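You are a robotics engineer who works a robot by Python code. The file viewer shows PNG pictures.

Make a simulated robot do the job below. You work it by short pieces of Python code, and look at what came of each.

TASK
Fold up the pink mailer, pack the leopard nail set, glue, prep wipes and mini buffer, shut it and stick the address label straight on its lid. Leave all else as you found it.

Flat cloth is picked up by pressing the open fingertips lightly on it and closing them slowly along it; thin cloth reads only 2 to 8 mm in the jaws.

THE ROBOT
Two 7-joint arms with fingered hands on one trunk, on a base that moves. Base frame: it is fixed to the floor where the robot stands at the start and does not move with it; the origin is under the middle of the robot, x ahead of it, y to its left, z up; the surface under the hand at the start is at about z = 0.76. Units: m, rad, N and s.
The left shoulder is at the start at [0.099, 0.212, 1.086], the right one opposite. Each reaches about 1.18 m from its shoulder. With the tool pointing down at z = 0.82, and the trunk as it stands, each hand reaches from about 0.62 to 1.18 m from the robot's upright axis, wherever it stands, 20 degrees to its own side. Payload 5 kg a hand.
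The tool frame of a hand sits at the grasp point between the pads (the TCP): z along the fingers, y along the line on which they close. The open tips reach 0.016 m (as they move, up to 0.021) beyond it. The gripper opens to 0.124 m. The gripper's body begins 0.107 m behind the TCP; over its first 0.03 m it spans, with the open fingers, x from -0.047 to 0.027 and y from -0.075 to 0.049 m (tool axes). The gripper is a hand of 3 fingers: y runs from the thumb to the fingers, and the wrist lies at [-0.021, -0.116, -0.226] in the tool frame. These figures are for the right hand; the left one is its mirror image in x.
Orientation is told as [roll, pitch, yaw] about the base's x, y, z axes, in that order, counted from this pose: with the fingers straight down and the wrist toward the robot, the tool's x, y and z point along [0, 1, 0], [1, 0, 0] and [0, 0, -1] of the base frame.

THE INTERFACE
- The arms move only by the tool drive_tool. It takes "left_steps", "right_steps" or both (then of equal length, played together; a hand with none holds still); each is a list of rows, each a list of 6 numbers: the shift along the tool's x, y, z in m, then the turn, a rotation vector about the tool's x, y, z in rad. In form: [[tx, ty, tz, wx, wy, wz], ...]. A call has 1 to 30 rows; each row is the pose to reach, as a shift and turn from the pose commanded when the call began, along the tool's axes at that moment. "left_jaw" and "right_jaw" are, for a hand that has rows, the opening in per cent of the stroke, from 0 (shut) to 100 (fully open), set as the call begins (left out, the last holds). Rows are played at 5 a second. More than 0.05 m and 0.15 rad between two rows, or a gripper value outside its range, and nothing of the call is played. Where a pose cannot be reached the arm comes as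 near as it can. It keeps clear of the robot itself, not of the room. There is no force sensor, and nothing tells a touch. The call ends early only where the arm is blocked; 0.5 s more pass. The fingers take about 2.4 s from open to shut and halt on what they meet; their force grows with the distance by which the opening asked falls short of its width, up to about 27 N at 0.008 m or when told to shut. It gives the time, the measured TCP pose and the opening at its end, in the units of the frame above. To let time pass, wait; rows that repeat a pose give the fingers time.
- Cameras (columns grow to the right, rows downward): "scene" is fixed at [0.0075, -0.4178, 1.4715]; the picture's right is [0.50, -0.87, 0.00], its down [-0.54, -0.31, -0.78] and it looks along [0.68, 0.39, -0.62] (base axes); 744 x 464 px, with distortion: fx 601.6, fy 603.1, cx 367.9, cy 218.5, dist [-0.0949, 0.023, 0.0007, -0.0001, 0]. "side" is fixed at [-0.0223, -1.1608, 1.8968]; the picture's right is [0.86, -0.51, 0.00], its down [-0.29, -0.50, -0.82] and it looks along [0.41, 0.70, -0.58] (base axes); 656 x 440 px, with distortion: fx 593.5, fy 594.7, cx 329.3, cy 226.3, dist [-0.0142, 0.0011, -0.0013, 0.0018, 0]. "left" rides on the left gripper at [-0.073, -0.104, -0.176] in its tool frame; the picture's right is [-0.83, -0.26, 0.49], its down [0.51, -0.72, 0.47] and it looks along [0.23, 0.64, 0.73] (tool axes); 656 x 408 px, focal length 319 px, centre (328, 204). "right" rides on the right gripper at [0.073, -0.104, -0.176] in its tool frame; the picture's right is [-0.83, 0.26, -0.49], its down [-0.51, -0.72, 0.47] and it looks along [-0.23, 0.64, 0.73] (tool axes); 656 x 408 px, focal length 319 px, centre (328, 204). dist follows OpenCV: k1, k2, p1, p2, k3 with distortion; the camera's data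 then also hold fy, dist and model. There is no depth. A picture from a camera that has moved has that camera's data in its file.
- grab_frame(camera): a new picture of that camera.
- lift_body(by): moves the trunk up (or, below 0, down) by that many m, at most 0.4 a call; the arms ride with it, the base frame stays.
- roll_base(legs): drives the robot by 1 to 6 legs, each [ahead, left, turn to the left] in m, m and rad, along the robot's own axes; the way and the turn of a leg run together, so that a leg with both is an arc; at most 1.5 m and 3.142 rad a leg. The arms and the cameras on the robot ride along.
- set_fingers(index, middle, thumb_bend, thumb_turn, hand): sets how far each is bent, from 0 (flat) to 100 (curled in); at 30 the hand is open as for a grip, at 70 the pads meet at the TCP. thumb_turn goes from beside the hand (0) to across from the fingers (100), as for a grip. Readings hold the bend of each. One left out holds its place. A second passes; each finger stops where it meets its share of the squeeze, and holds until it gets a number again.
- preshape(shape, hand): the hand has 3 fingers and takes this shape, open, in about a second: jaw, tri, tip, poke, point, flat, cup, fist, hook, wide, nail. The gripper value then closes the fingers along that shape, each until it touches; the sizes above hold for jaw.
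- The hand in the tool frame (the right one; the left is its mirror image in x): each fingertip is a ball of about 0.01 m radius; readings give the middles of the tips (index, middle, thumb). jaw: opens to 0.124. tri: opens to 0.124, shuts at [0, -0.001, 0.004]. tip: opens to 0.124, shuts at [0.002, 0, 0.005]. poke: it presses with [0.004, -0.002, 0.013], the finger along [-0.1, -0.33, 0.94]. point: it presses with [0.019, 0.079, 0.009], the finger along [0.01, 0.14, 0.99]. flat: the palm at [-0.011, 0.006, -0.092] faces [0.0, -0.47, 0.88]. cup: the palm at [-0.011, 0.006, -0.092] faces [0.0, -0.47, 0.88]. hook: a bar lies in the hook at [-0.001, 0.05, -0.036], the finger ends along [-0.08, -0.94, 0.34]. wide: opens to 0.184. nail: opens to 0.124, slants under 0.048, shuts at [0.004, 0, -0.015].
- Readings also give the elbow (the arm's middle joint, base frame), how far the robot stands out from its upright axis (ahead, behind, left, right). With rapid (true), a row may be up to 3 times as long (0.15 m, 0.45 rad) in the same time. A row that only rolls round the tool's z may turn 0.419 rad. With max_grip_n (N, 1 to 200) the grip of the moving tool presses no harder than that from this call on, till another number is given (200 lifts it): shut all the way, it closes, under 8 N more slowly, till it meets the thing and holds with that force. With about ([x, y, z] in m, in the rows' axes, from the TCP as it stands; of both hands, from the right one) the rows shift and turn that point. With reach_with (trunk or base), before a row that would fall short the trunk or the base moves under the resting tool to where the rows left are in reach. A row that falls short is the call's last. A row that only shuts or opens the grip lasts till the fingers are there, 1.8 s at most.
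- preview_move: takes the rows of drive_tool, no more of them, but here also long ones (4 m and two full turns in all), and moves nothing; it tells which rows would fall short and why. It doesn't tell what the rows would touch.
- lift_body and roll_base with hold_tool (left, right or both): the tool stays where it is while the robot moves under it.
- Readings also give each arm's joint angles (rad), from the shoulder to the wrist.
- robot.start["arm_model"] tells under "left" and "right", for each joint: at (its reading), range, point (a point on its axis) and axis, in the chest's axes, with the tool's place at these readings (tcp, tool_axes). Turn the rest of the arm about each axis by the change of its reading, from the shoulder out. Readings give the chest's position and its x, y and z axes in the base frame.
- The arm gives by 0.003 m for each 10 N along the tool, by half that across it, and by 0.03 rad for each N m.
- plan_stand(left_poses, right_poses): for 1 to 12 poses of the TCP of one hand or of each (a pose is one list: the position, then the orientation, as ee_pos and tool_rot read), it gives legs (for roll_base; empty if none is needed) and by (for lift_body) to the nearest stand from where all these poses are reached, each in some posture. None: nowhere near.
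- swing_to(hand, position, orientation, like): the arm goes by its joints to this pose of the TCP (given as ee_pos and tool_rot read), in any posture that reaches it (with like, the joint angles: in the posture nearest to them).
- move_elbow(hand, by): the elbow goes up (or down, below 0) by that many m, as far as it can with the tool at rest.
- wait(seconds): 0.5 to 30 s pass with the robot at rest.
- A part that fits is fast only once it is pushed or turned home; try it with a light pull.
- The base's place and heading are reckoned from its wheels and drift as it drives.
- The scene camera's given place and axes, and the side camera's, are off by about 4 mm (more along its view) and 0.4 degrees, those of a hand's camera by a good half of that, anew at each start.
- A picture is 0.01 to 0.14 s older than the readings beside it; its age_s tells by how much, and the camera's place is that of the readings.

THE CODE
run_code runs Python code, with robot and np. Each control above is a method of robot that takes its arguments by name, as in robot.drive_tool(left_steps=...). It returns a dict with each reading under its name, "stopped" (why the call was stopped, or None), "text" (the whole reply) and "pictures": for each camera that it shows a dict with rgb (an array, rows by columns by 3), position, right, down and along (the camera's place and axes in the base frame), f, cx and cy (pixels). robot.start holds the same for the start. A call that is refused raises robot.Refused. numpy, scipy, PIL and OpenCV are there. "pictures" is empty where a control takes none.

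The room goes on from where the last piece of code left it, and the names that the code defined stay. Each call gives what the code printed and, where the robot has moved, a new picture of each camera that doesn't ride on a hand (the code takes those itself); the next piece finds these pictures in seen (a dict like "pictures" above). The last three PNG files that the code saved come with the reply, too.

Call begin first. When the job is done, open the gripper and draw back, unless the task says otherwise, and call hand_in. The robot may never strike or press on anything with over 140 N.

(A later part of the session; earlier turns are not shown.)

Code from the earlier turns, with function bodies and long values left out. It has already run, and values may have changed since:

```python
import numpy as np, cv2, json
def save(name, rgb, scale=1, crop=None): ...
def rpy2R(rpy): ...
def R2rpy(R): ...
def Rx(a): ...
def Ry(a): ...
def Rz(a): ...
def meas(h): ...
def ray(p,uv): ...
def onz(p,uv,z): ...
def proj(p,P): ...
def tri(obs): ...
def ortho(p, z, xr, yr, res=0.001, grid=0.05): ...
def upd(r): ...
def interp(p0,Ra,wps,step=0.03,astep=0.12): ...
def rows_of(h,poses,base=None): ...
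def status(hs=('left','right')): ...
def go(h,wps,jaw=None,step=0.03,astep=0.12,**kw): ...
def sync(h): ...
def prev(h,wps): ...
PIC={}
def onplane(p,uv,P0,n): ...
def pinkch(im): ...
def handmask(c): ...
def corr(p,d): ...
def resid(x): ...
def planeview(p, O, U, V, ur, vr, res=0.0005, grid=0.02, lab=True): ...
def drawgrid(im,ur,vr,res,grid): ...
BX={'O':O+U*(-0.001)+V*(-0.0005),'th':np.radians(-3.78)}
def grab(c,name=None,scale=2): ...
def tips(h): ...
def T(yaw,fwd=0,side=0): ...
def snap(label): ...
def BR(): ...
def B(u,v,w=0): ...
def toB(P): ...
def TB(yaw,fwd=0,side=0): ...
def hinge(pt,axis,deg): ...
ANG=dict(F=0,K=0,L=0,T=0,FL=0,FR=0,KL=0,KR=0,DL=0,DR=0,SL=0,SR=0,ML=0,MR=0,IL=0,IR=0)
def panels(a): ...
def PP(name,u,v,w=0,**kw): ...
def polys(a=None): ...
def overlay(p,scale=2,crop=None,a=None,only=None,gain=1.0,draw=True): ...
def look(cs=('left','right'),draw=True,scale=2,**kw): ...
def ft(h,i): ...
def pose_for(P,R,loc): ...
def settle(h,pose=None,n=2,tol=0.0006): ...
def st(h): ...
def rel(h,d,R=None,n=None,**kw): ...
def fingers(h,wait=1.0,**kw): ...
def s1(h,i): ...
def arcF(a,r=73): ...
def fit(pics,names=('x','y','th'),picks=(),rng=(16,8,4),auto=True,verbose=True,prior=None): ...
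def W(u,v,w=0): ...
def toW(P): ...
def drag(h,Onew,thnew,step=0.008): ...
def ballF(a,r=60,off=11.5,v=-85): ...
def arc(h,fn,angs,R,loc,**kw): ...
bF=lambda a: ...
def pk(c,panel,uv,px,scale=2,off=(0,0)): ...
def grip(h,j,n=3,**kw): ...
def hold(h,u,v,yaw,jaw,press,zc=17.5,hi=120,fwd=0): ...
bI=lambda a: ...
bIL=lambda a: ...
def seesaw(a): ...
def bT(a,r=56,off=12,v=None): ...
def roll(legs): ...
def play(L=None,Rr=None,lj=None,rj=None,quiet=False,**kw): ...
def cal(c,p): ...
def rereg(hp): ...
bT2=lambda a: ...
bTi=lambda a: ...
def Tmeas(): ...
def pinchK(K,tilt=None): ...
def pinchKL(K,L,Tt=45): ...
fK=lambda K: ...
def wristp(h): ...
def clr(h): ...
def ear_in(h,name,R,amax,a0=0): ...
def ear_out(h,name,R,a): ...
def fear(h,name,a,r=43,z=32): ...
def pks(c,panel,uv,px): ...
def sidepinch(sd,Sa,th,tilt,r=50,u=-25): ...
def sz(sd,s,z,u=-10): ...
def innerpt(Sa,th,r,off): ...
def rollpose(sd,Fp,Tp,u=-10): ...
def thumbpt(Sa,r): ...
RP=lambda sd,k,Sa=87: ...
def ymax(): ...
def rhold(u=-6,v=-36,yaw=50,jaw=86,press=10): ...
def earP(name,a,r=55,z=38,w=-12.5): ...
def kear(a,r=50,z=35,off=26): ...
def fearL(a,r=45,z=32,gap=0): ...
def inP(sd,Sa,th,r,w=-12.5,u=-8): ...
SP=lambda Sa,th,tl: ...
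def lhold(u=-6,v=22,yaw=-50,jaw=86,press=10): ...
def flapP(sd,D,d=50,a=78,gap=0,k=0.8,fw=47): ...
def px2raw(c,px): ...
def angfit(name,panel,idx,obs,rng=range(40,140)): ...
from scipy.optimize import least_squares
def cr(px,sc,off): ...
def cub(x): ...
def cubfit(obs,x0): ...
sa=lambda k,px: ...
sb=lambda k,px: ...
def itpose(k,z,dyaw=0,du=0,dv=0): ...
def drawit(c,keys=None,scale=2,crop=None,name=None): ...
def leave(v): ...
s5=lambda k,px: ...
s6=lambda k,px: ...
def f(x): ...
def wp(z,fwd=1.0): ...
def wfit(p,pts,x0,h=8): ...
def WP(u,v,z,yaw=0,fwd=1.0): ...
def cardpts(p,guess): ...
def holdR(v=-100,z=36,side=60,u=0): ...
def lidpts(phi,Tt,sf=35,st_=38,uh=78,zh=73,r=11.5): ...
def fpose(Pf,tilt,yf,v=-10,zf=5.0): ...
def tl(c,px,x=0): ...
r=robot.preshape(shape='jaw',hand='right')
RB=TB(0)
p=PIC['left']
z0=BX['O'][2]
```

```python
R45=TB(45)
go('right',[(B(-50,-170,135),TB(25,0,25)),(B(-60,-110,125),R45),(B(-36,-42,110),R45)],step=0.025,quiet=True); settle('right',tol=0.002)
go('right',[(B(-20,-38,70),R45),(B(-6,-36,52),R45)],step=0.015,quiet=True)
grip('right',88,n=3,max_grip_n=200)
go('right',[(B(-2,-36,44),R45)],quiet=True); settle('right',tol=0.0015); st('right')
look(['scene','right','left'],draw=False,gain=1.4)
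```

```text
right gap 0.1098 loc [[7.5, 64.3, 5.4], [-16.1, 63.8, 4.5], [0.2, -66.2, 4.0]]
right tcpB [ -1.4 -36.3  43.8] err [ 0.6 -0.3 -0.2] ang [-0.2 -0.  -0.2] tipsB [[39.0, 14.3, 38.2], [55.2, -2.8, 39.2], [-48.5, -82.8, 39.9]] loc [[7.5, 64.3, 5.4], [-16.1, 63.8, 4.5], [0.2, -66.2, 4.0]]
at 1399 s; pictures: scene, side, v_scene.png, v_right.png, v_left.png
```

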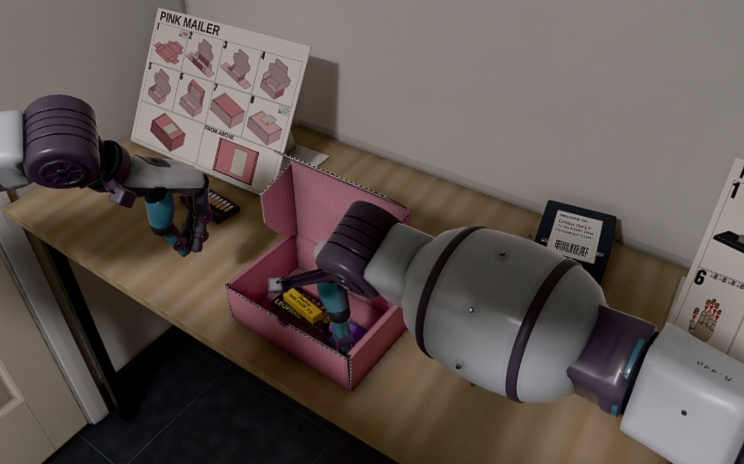

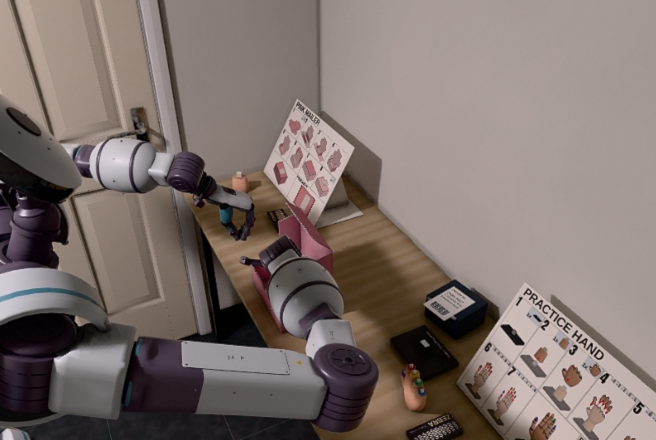

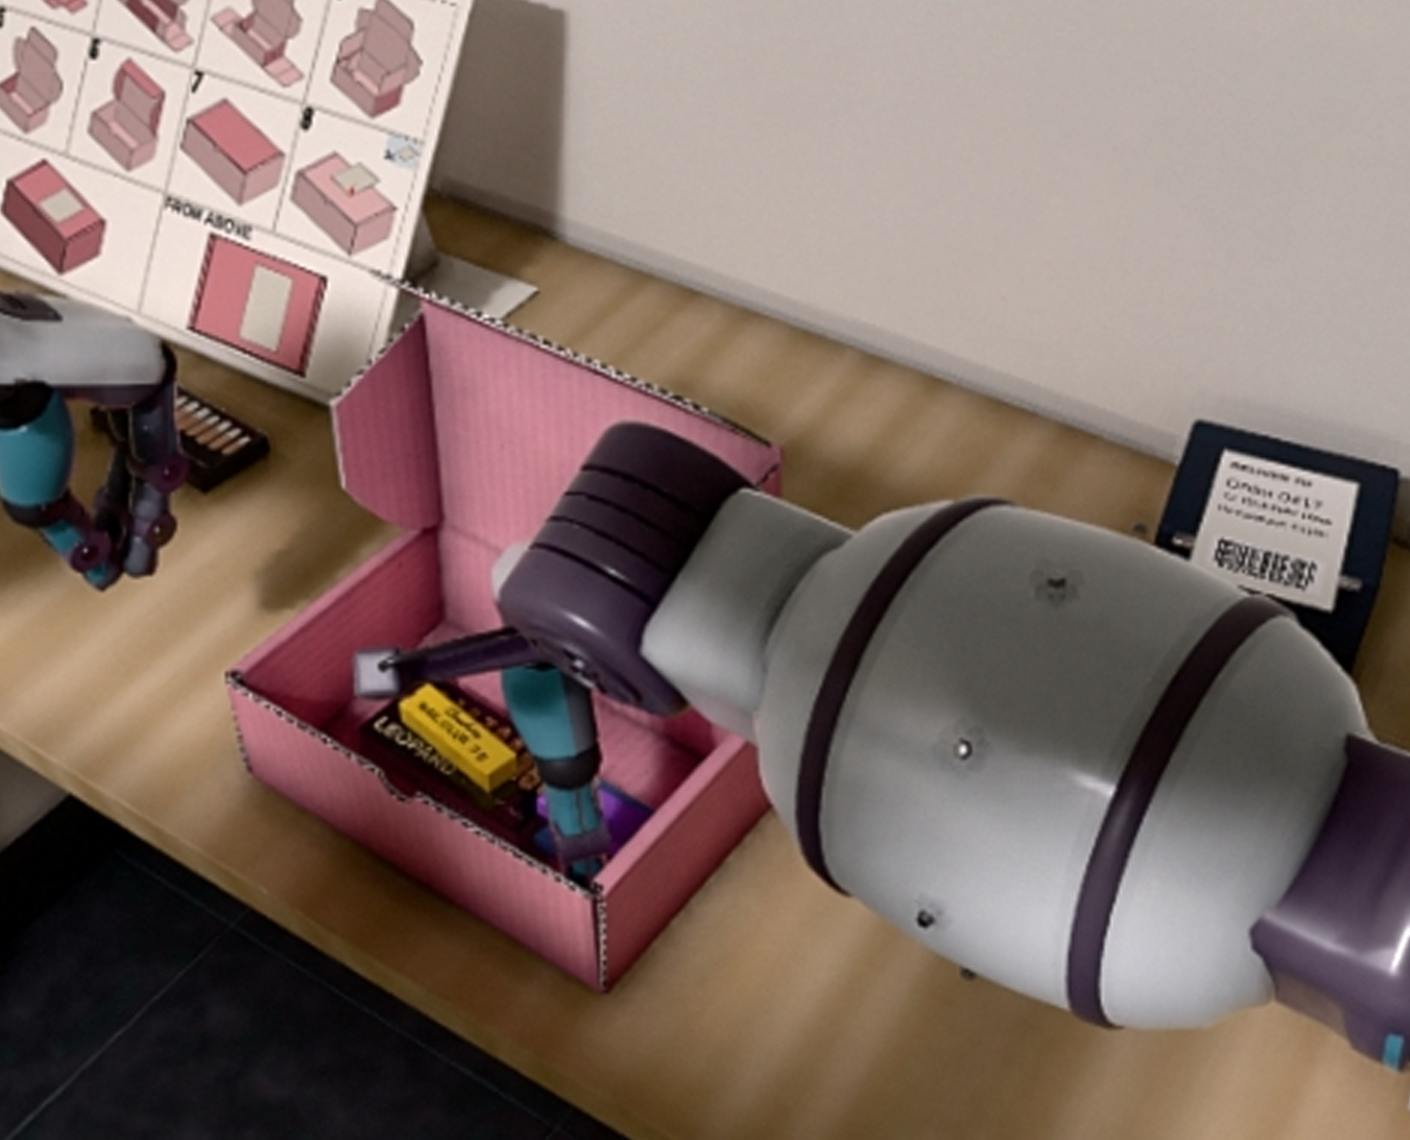

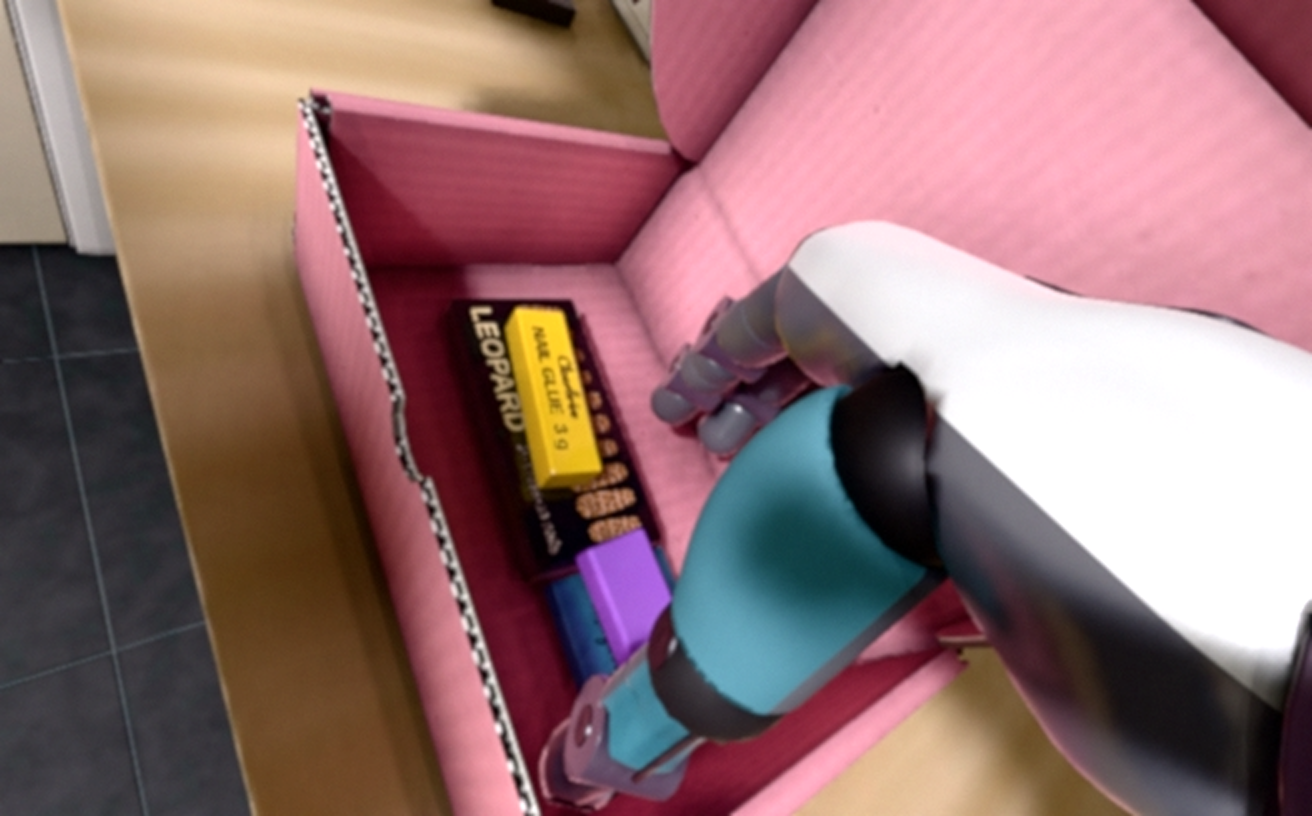

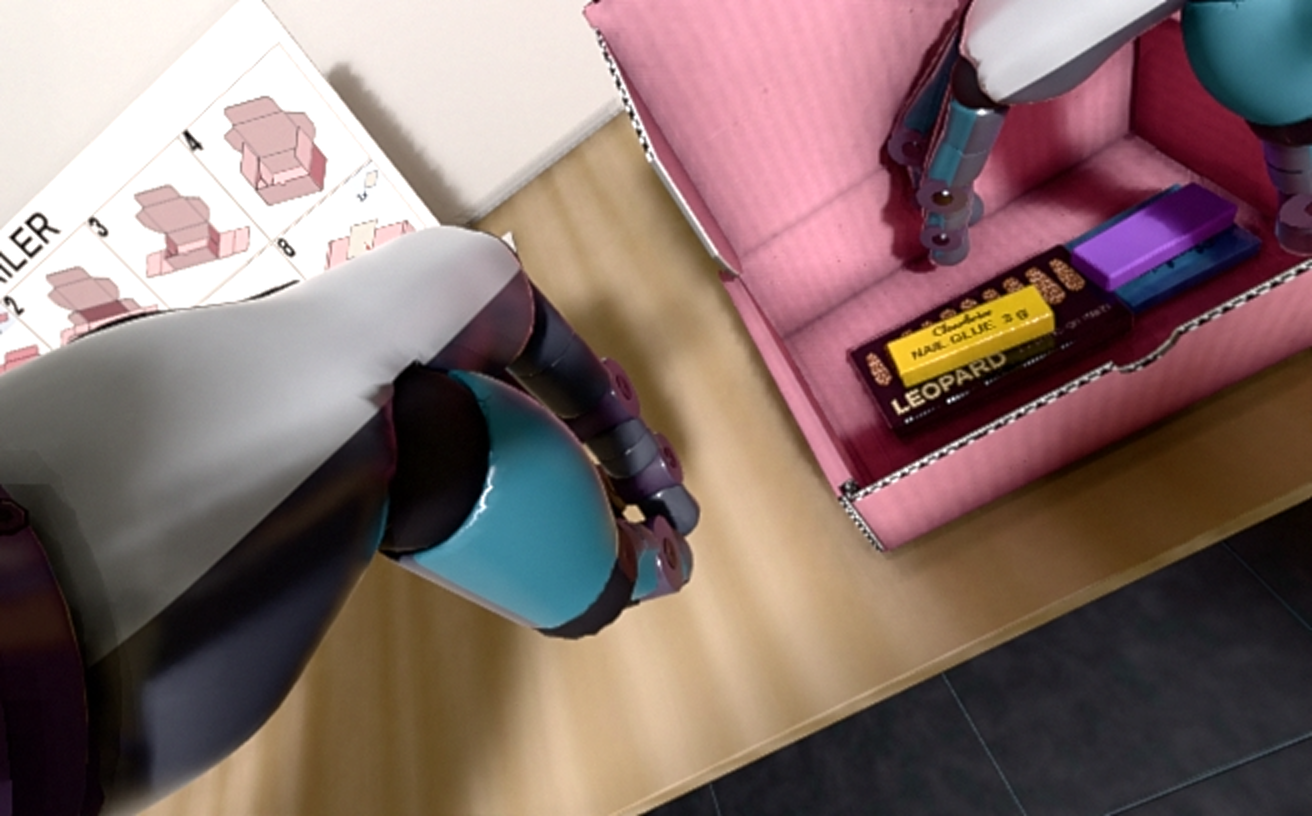

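```python
go('right',[(B(-2,-36,22),R45)],step=0.01,quiet=True); go('right',[(B(-2,-36,7.5),R45)],step=0.004,quiet=True); st('right')
grip('left',0,n=1,max_grip_n=200)
p,R=flapP('L',84,k=0,gap=12)
for w in [(B(-50,190,150),TB(-30,20)),(B(10,175,155),TB(-60,40)),(p,R)]:
    go('left',w,quiet=True); print(ymax())
    if ymax()>0.63: break
settle('left'); st('left')
look(['scene','right','left'])
```

```text
right tcpB [ -3.2 -35.8  15.7] err [-1.2  0.2  8.2] ang [ 0.3 -1.1 -0.2] tipsB [[37.2, 14.8, 11.4], [53.5, -2.4, 13.0], [-49.3, -82.4, 11.7]] loc [[7.5, 64.3, 5.4], [-16.2, 63.8, 4.0], [-0.6, -65.6, 2.8]]
left gap 0.0 loc [[-5.3, 4.9, 3.9], [16.8, 6.4, 4.6], [6.7, 2.3, -1.3]]
0.556
0.495
0.439
left tcpB [ 38.7 145.4 149.9] err [ 0.3  0.5 -1. ] ang [-0.1  0.3  0.4] tipsB [[34.0, 137.9, 151.4], [56.2, 141.2, 152.0], [43.7, 145.0, 152.9]] loc [[-5.9, 5.6, 3.8], [16.6, 6.3, 3.6], [4.9, 3.0, -1.2]]
at 1409 s; pictures: scene, side, v_scene.png, v_right.png, v_left.png
```

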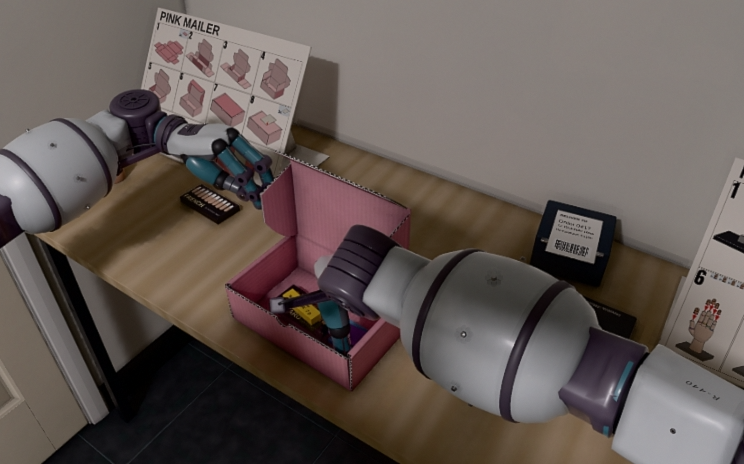

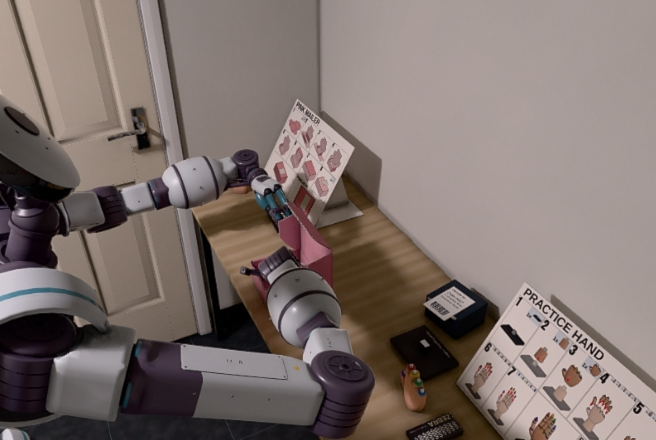

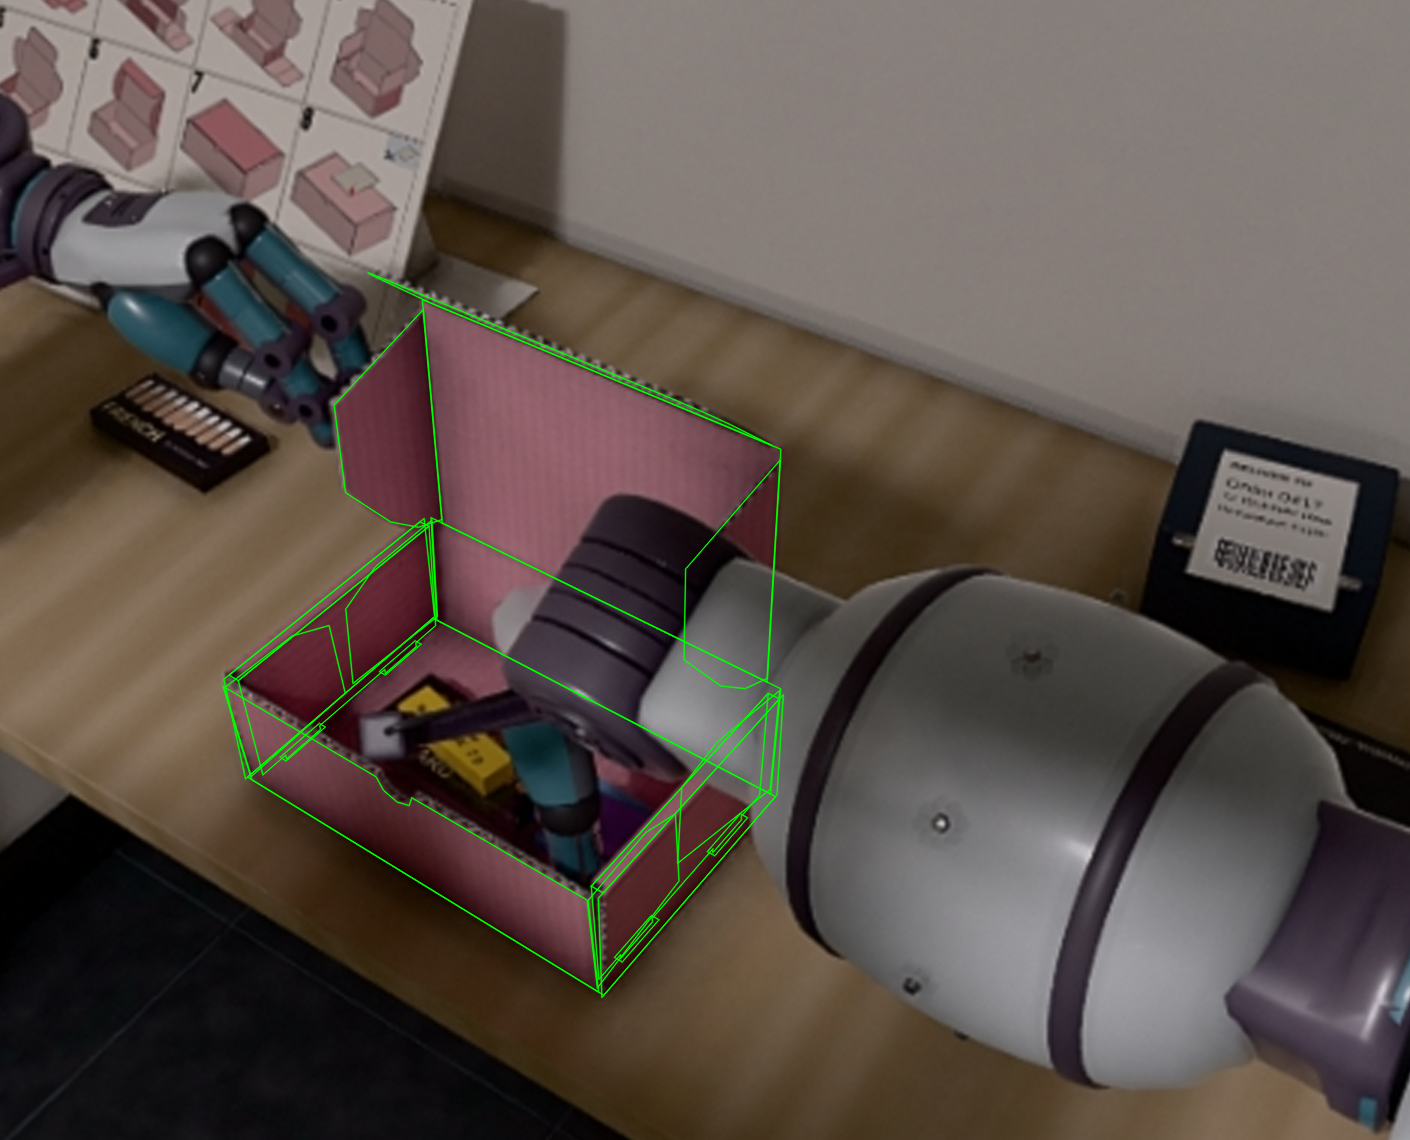

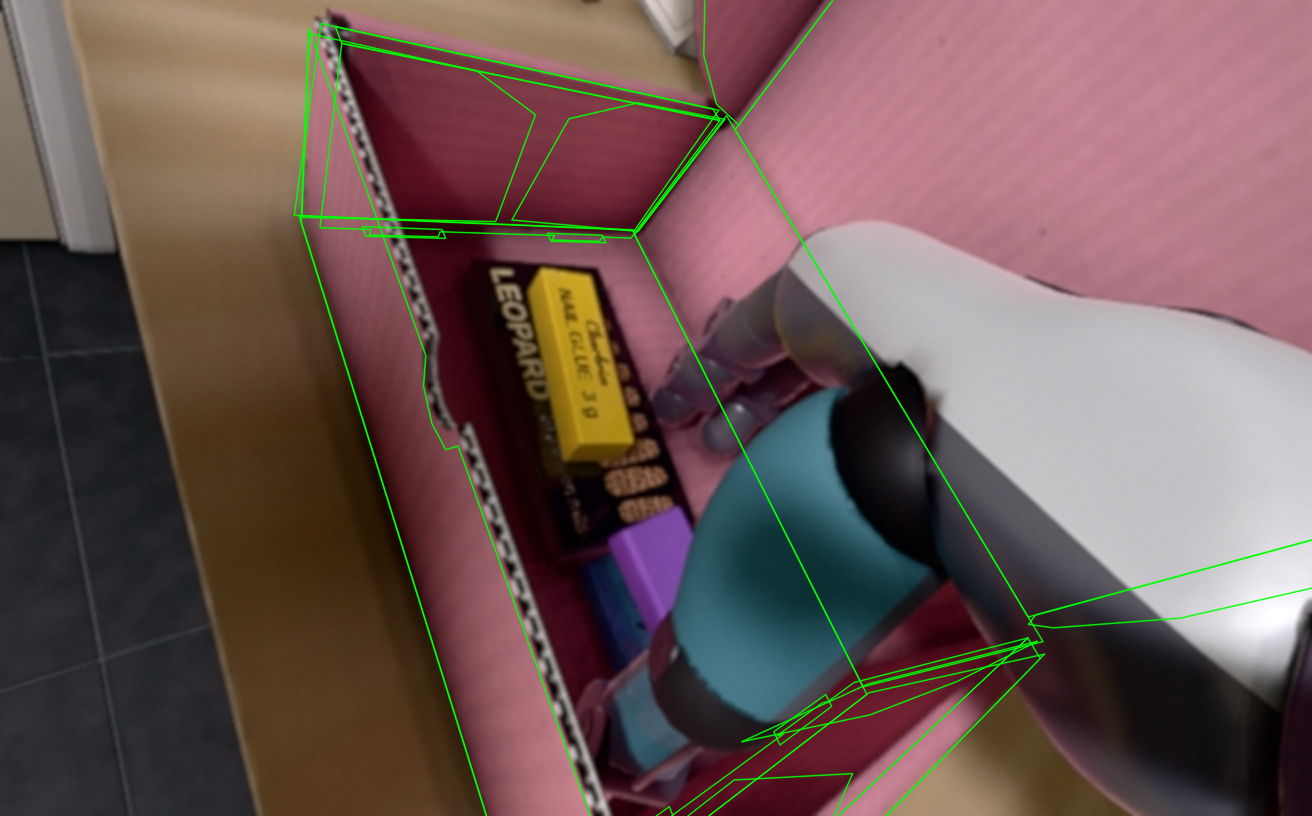

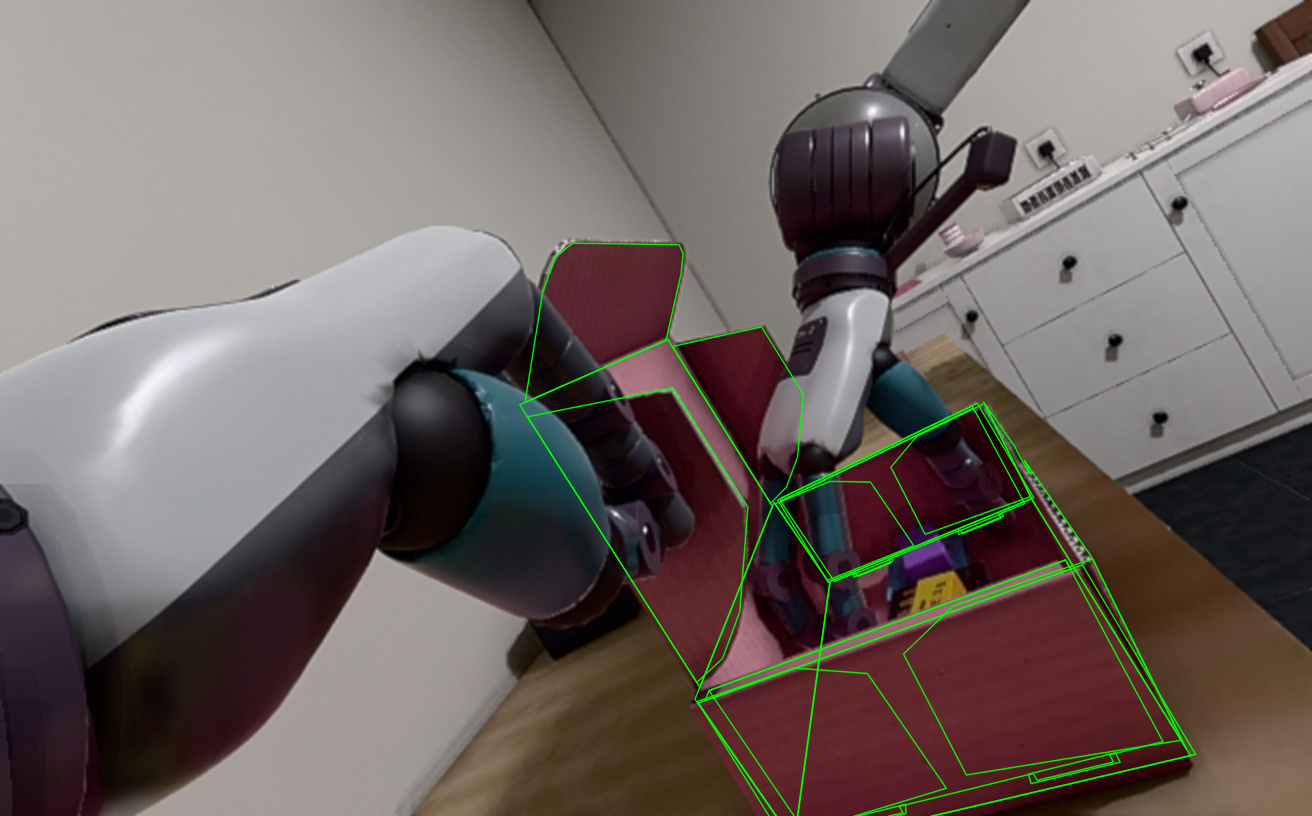

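```python
go('left',[flapP('L',D,k=0.8*(D>95)) for D in (84,92,100,108,116,122,127)],step=0.012); st('left')
ANG['DL']=130
look(['scene','side','left'])
```

```text
left pos [0.5812 0.0562 0.9201] rpy [ -0.1 -46.8 -42.7] err mm [-0.3  0.4 -2.8] ang [0.1 0.2 0.2] gap 0.0 q [0.768, 1.038, -0.457, 1.838, 2.192, -0.321, -1.154]
left tcpB [ 57.7  96.7 159.3] err [-0.3  0.4 -2.8] ang [0.1 0.2 0.2] tipsB [[58.2, 88.4, 159.2], [73.3, 105.6, 161.4], [61.6, 99.9, 162.3]] loc [[-6.2, 3.7, 4.1], [16.6, 6.3, 3.6], [4.9, 3.0, -1.2]]
at 1412 s; pictures: scene, side, v_scene.png, v_side.png, v_left.png
```

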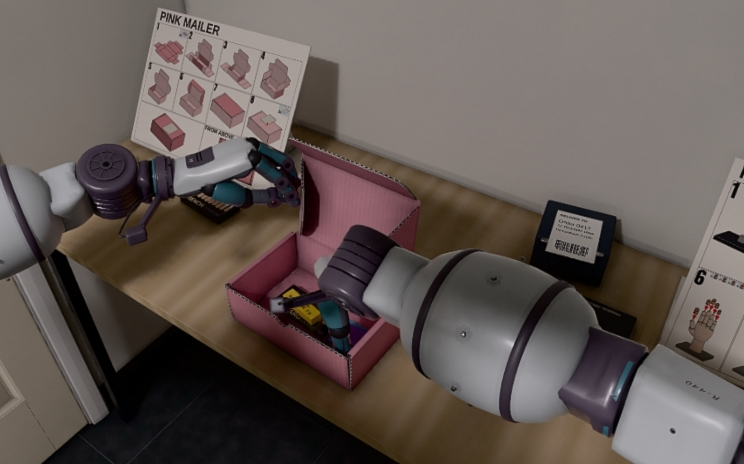

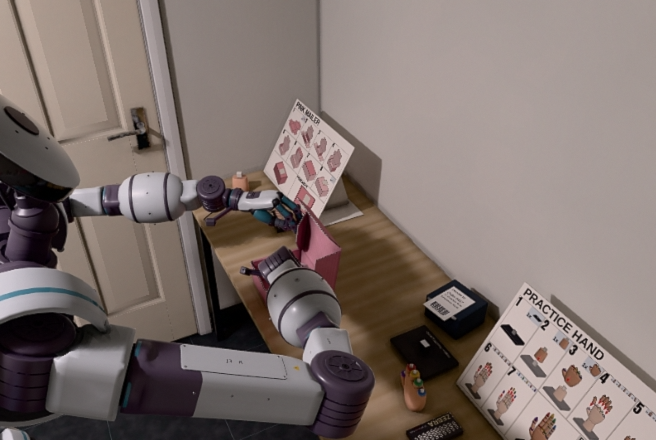

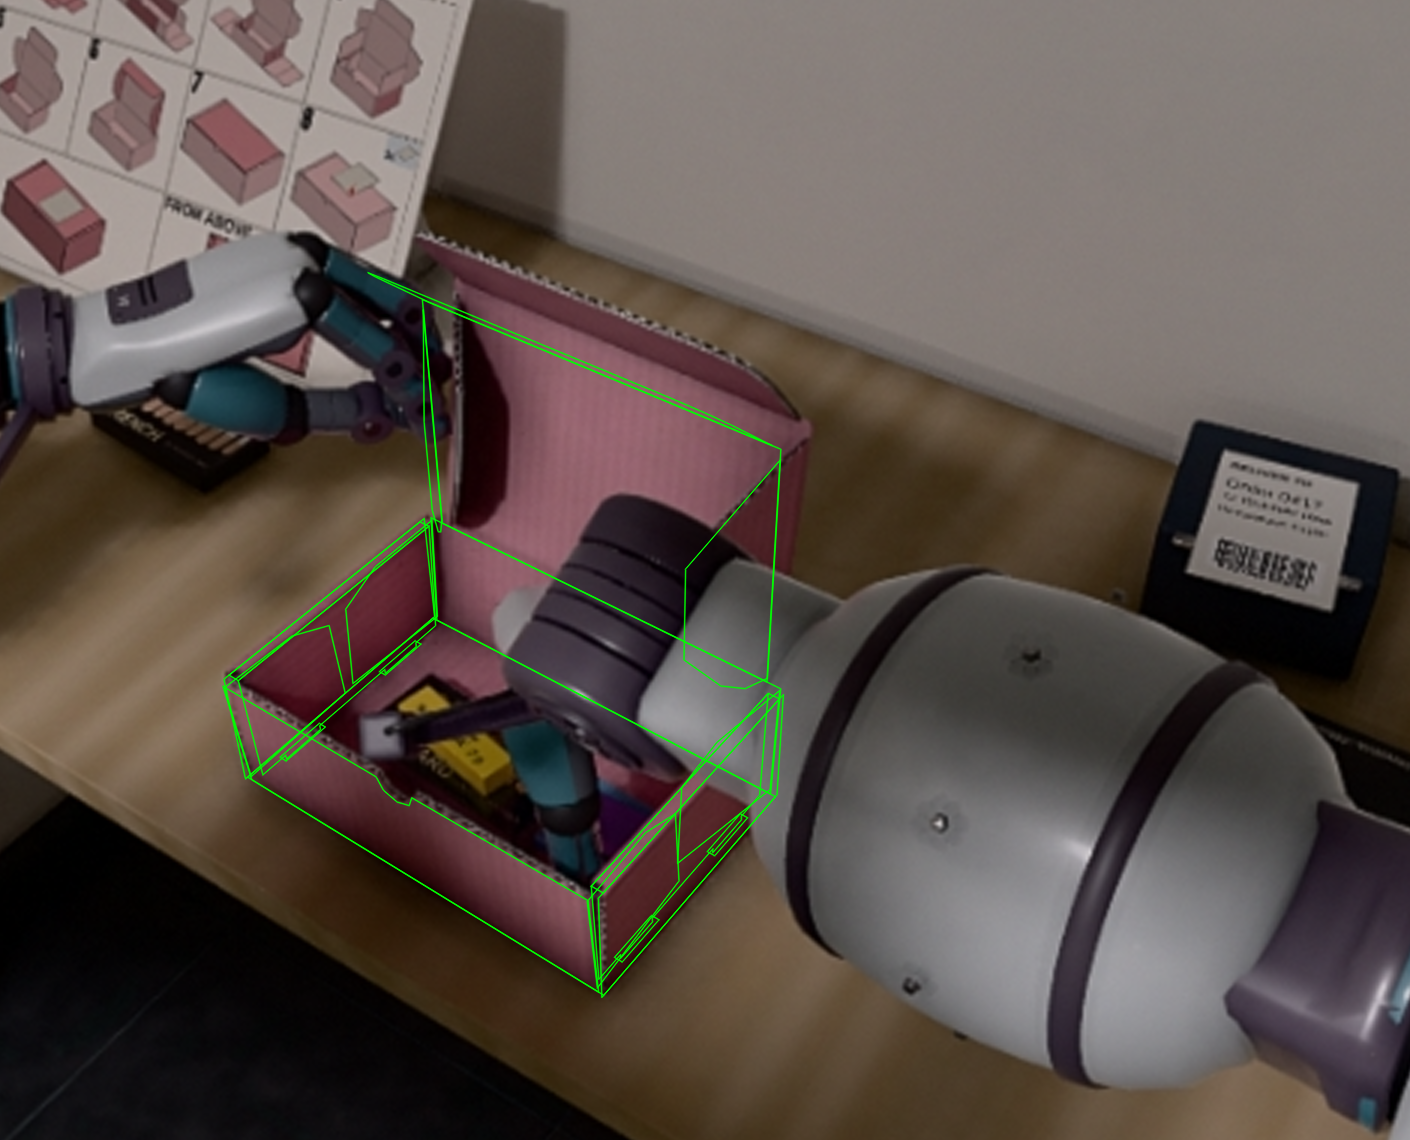

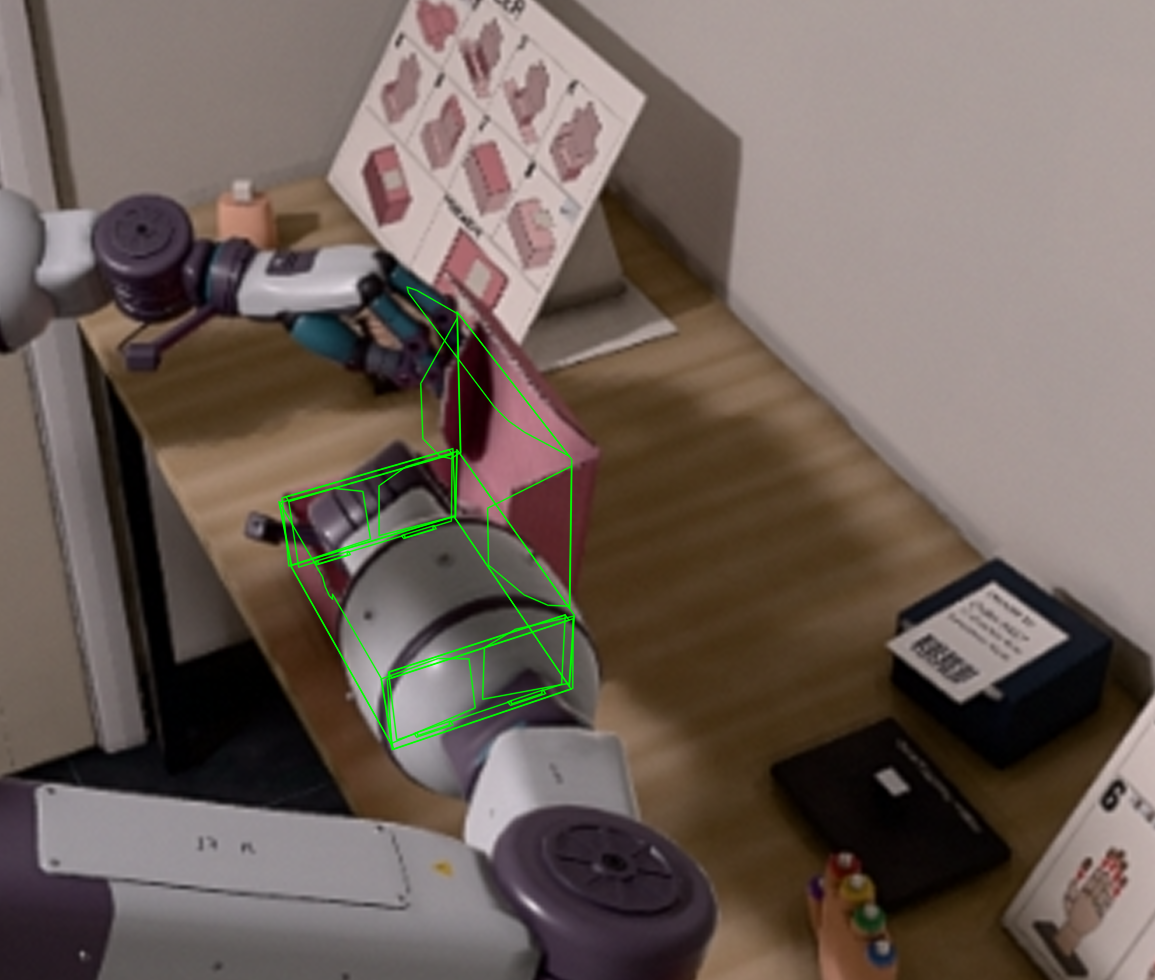

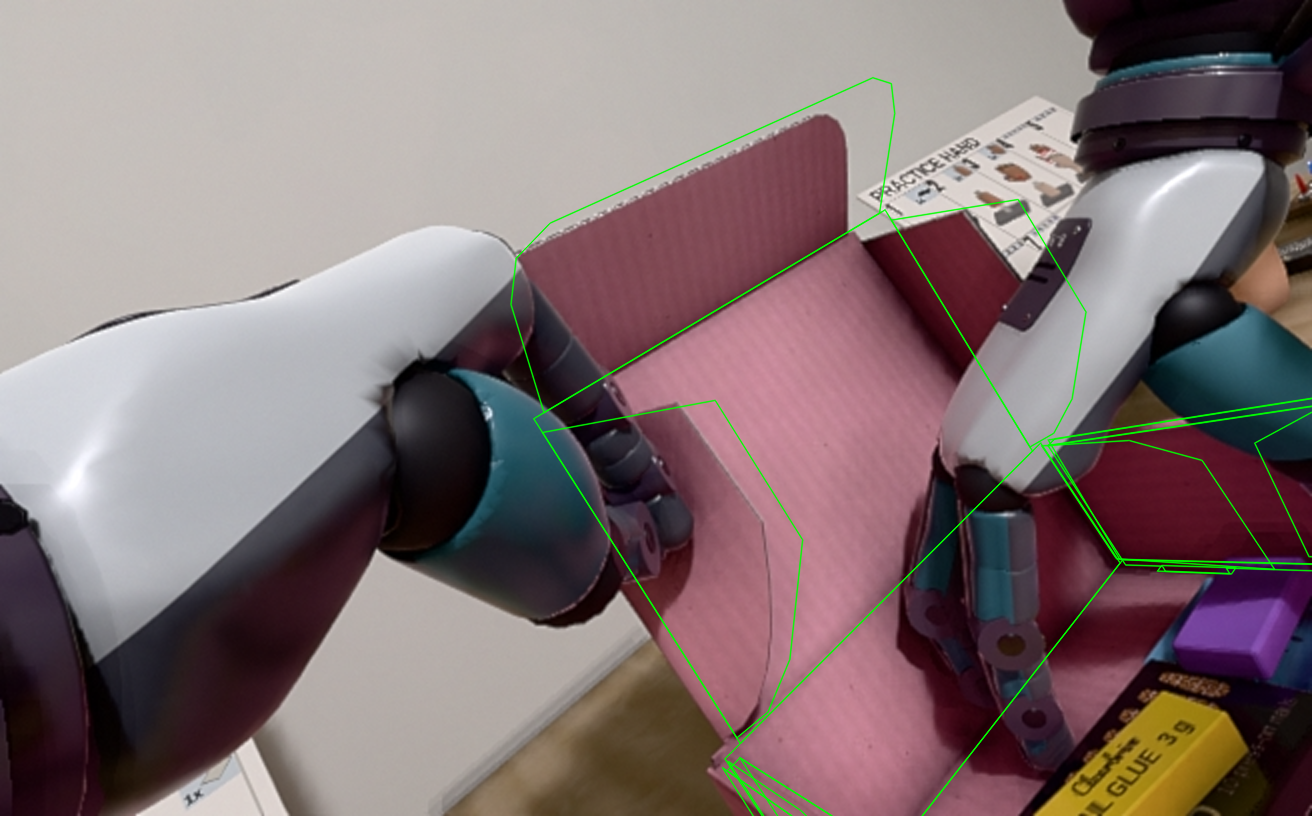

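```python
def vfit(names,obs):
    def f(x):
        P=polys(dict(ANG,**dict(zip(names,x))))
        return np.concatenate([np.ravel(proj(PIC[c],P[pn][i]))[:2]-px2raw(c,px) for c,pn,i,px in obs])
    r=least_squares(f,[ANG[n] for n in names],diff_step=1e-3); print(dict(zip(names,r.x.round(1))),r.fun.round(1))
    for n,x in zip(names,r.x): ANG[n]=float(x)
vfit(['L','DL'],[('scene','L',3,(811,426)),('left','L',3,(853,233)),('left','DL',4,(676,405)),('left','DL',3,(763,522)),('scene','DL',4,(459,385)),('side','L',3,(599,445))])
```

```text
{'L': np.float64(-8.4), 'DL': np.float64(129.1)} [ 0.3 -0.8 -0.2  2.3 -0.7 -4.2  2.6 -0.6 -2.5  0.5  1.7  2. ]
at 1412 s; pictures: none, as the robot has not moved
```

```python
r=robot.wait(seconds=8); upd(r)
go('left',[flapP('L',D,k=0.8*(D>95)) for D in (120,112,104,96,88,80)]+[flapP('L',80,k=0,gap=12)],step=0.015,quiet=True)
ANG['DL']=93; ANG['L']=-1
look(['scene','side','left'])
```

```text
at 1423 s; pictures: scene, side, v_scene.png, v_side.png, v_left.png
```

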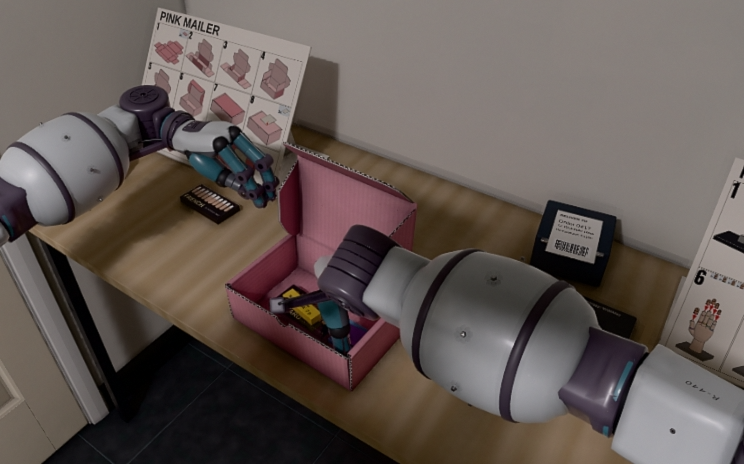

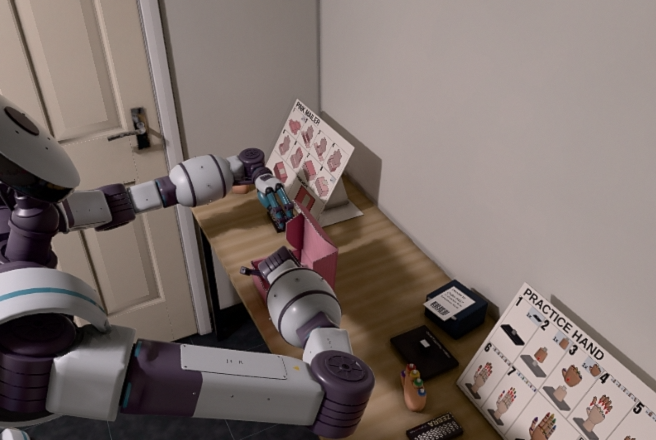

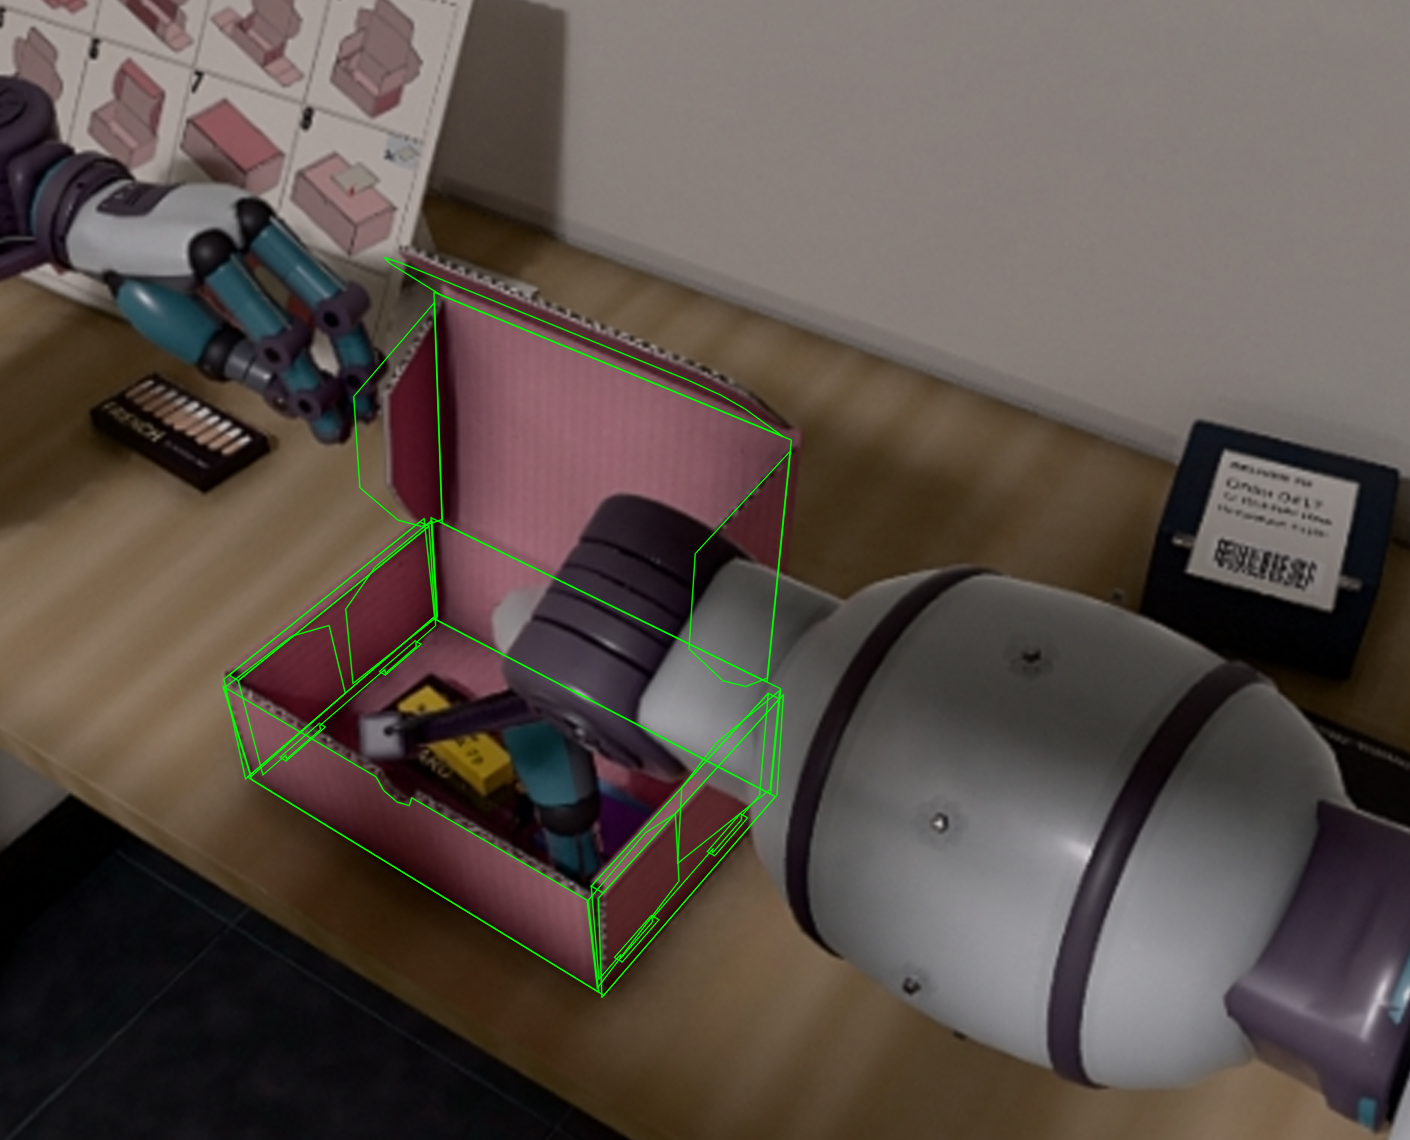

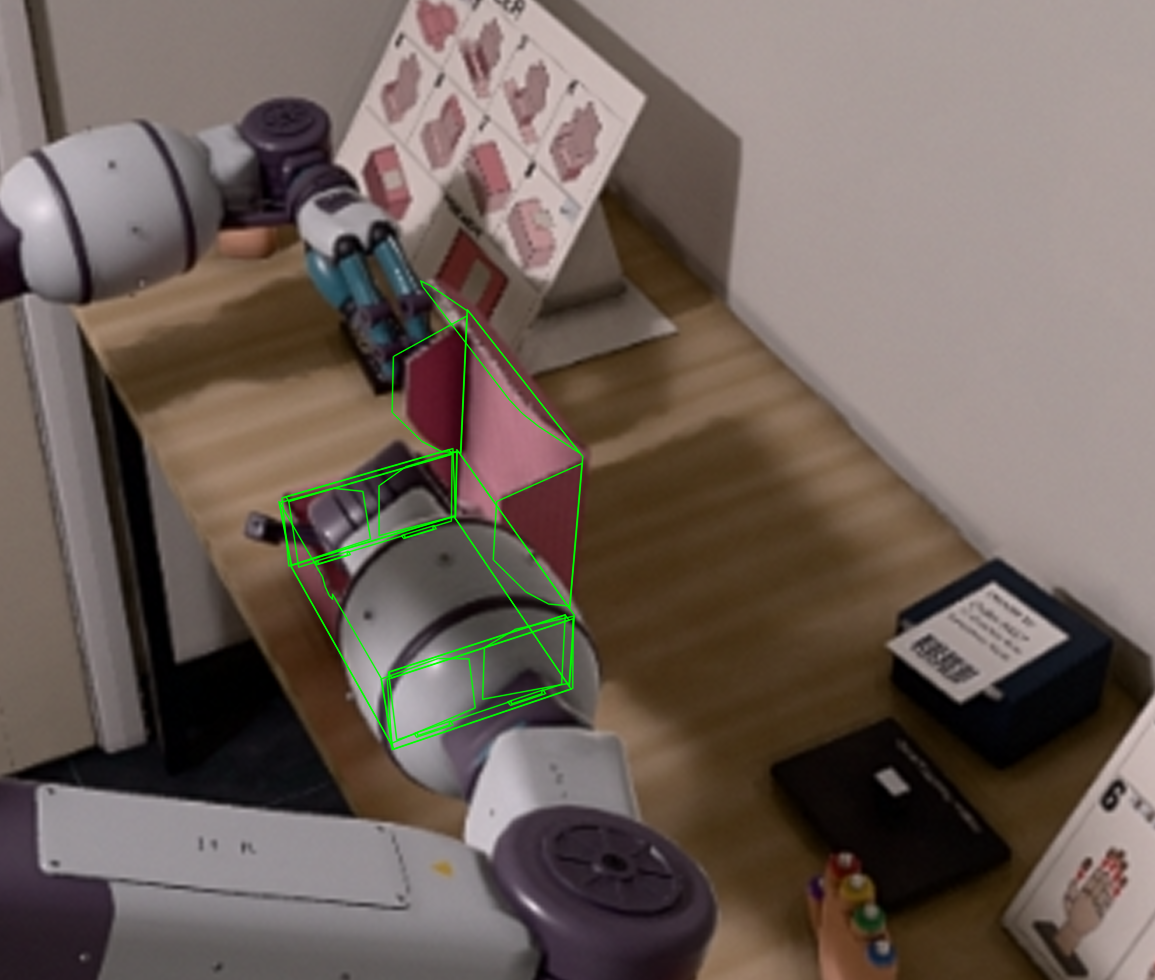

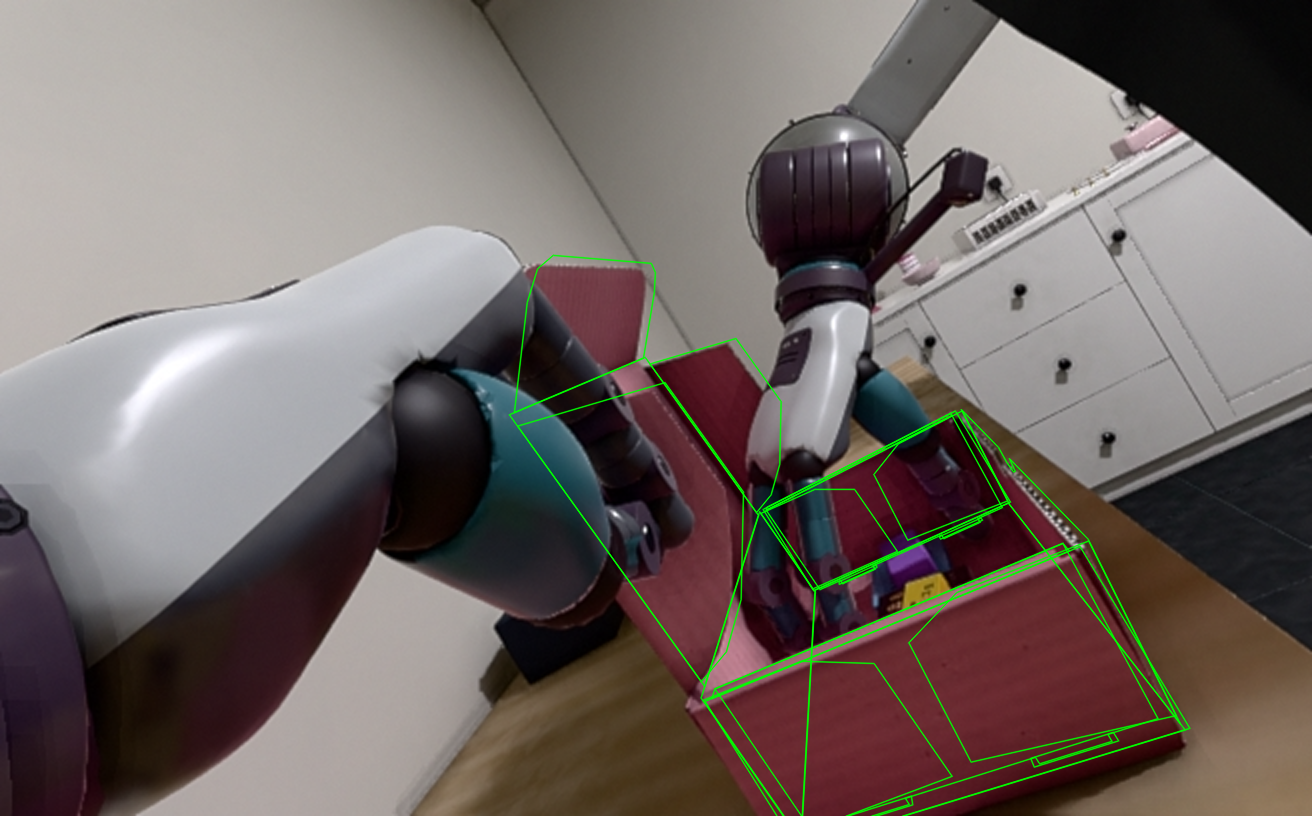

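```python
vfit(['L','DL'],[('scene','L',3,(800,434)),('scene','L',2,(445,288)),('left','DL',4,(652,387)),('left','DL',3,(725,493)),('scene','DL',4,(386,395)),('scene','DL',3,(391,485)),('side','DL',4,(405,363))])
print(toB(polys()['DL'][3]),toB(polys()['DL'][4]))
```

```text
{'L': np.float64(-4.4), 'DL': np.float64(105.2)} [ 0.3 -0.8 -0.1 -0.9 -0.5 -2.2  3.  -5.6  0.2 -1.2 -1.3  0.2  1.5 -1.1]
[ 24.5394  87.7014 142.3513] [ 31.5048  87.7014 195.9002]
at 1423 s; pictures: none, as the robot has not moved
```

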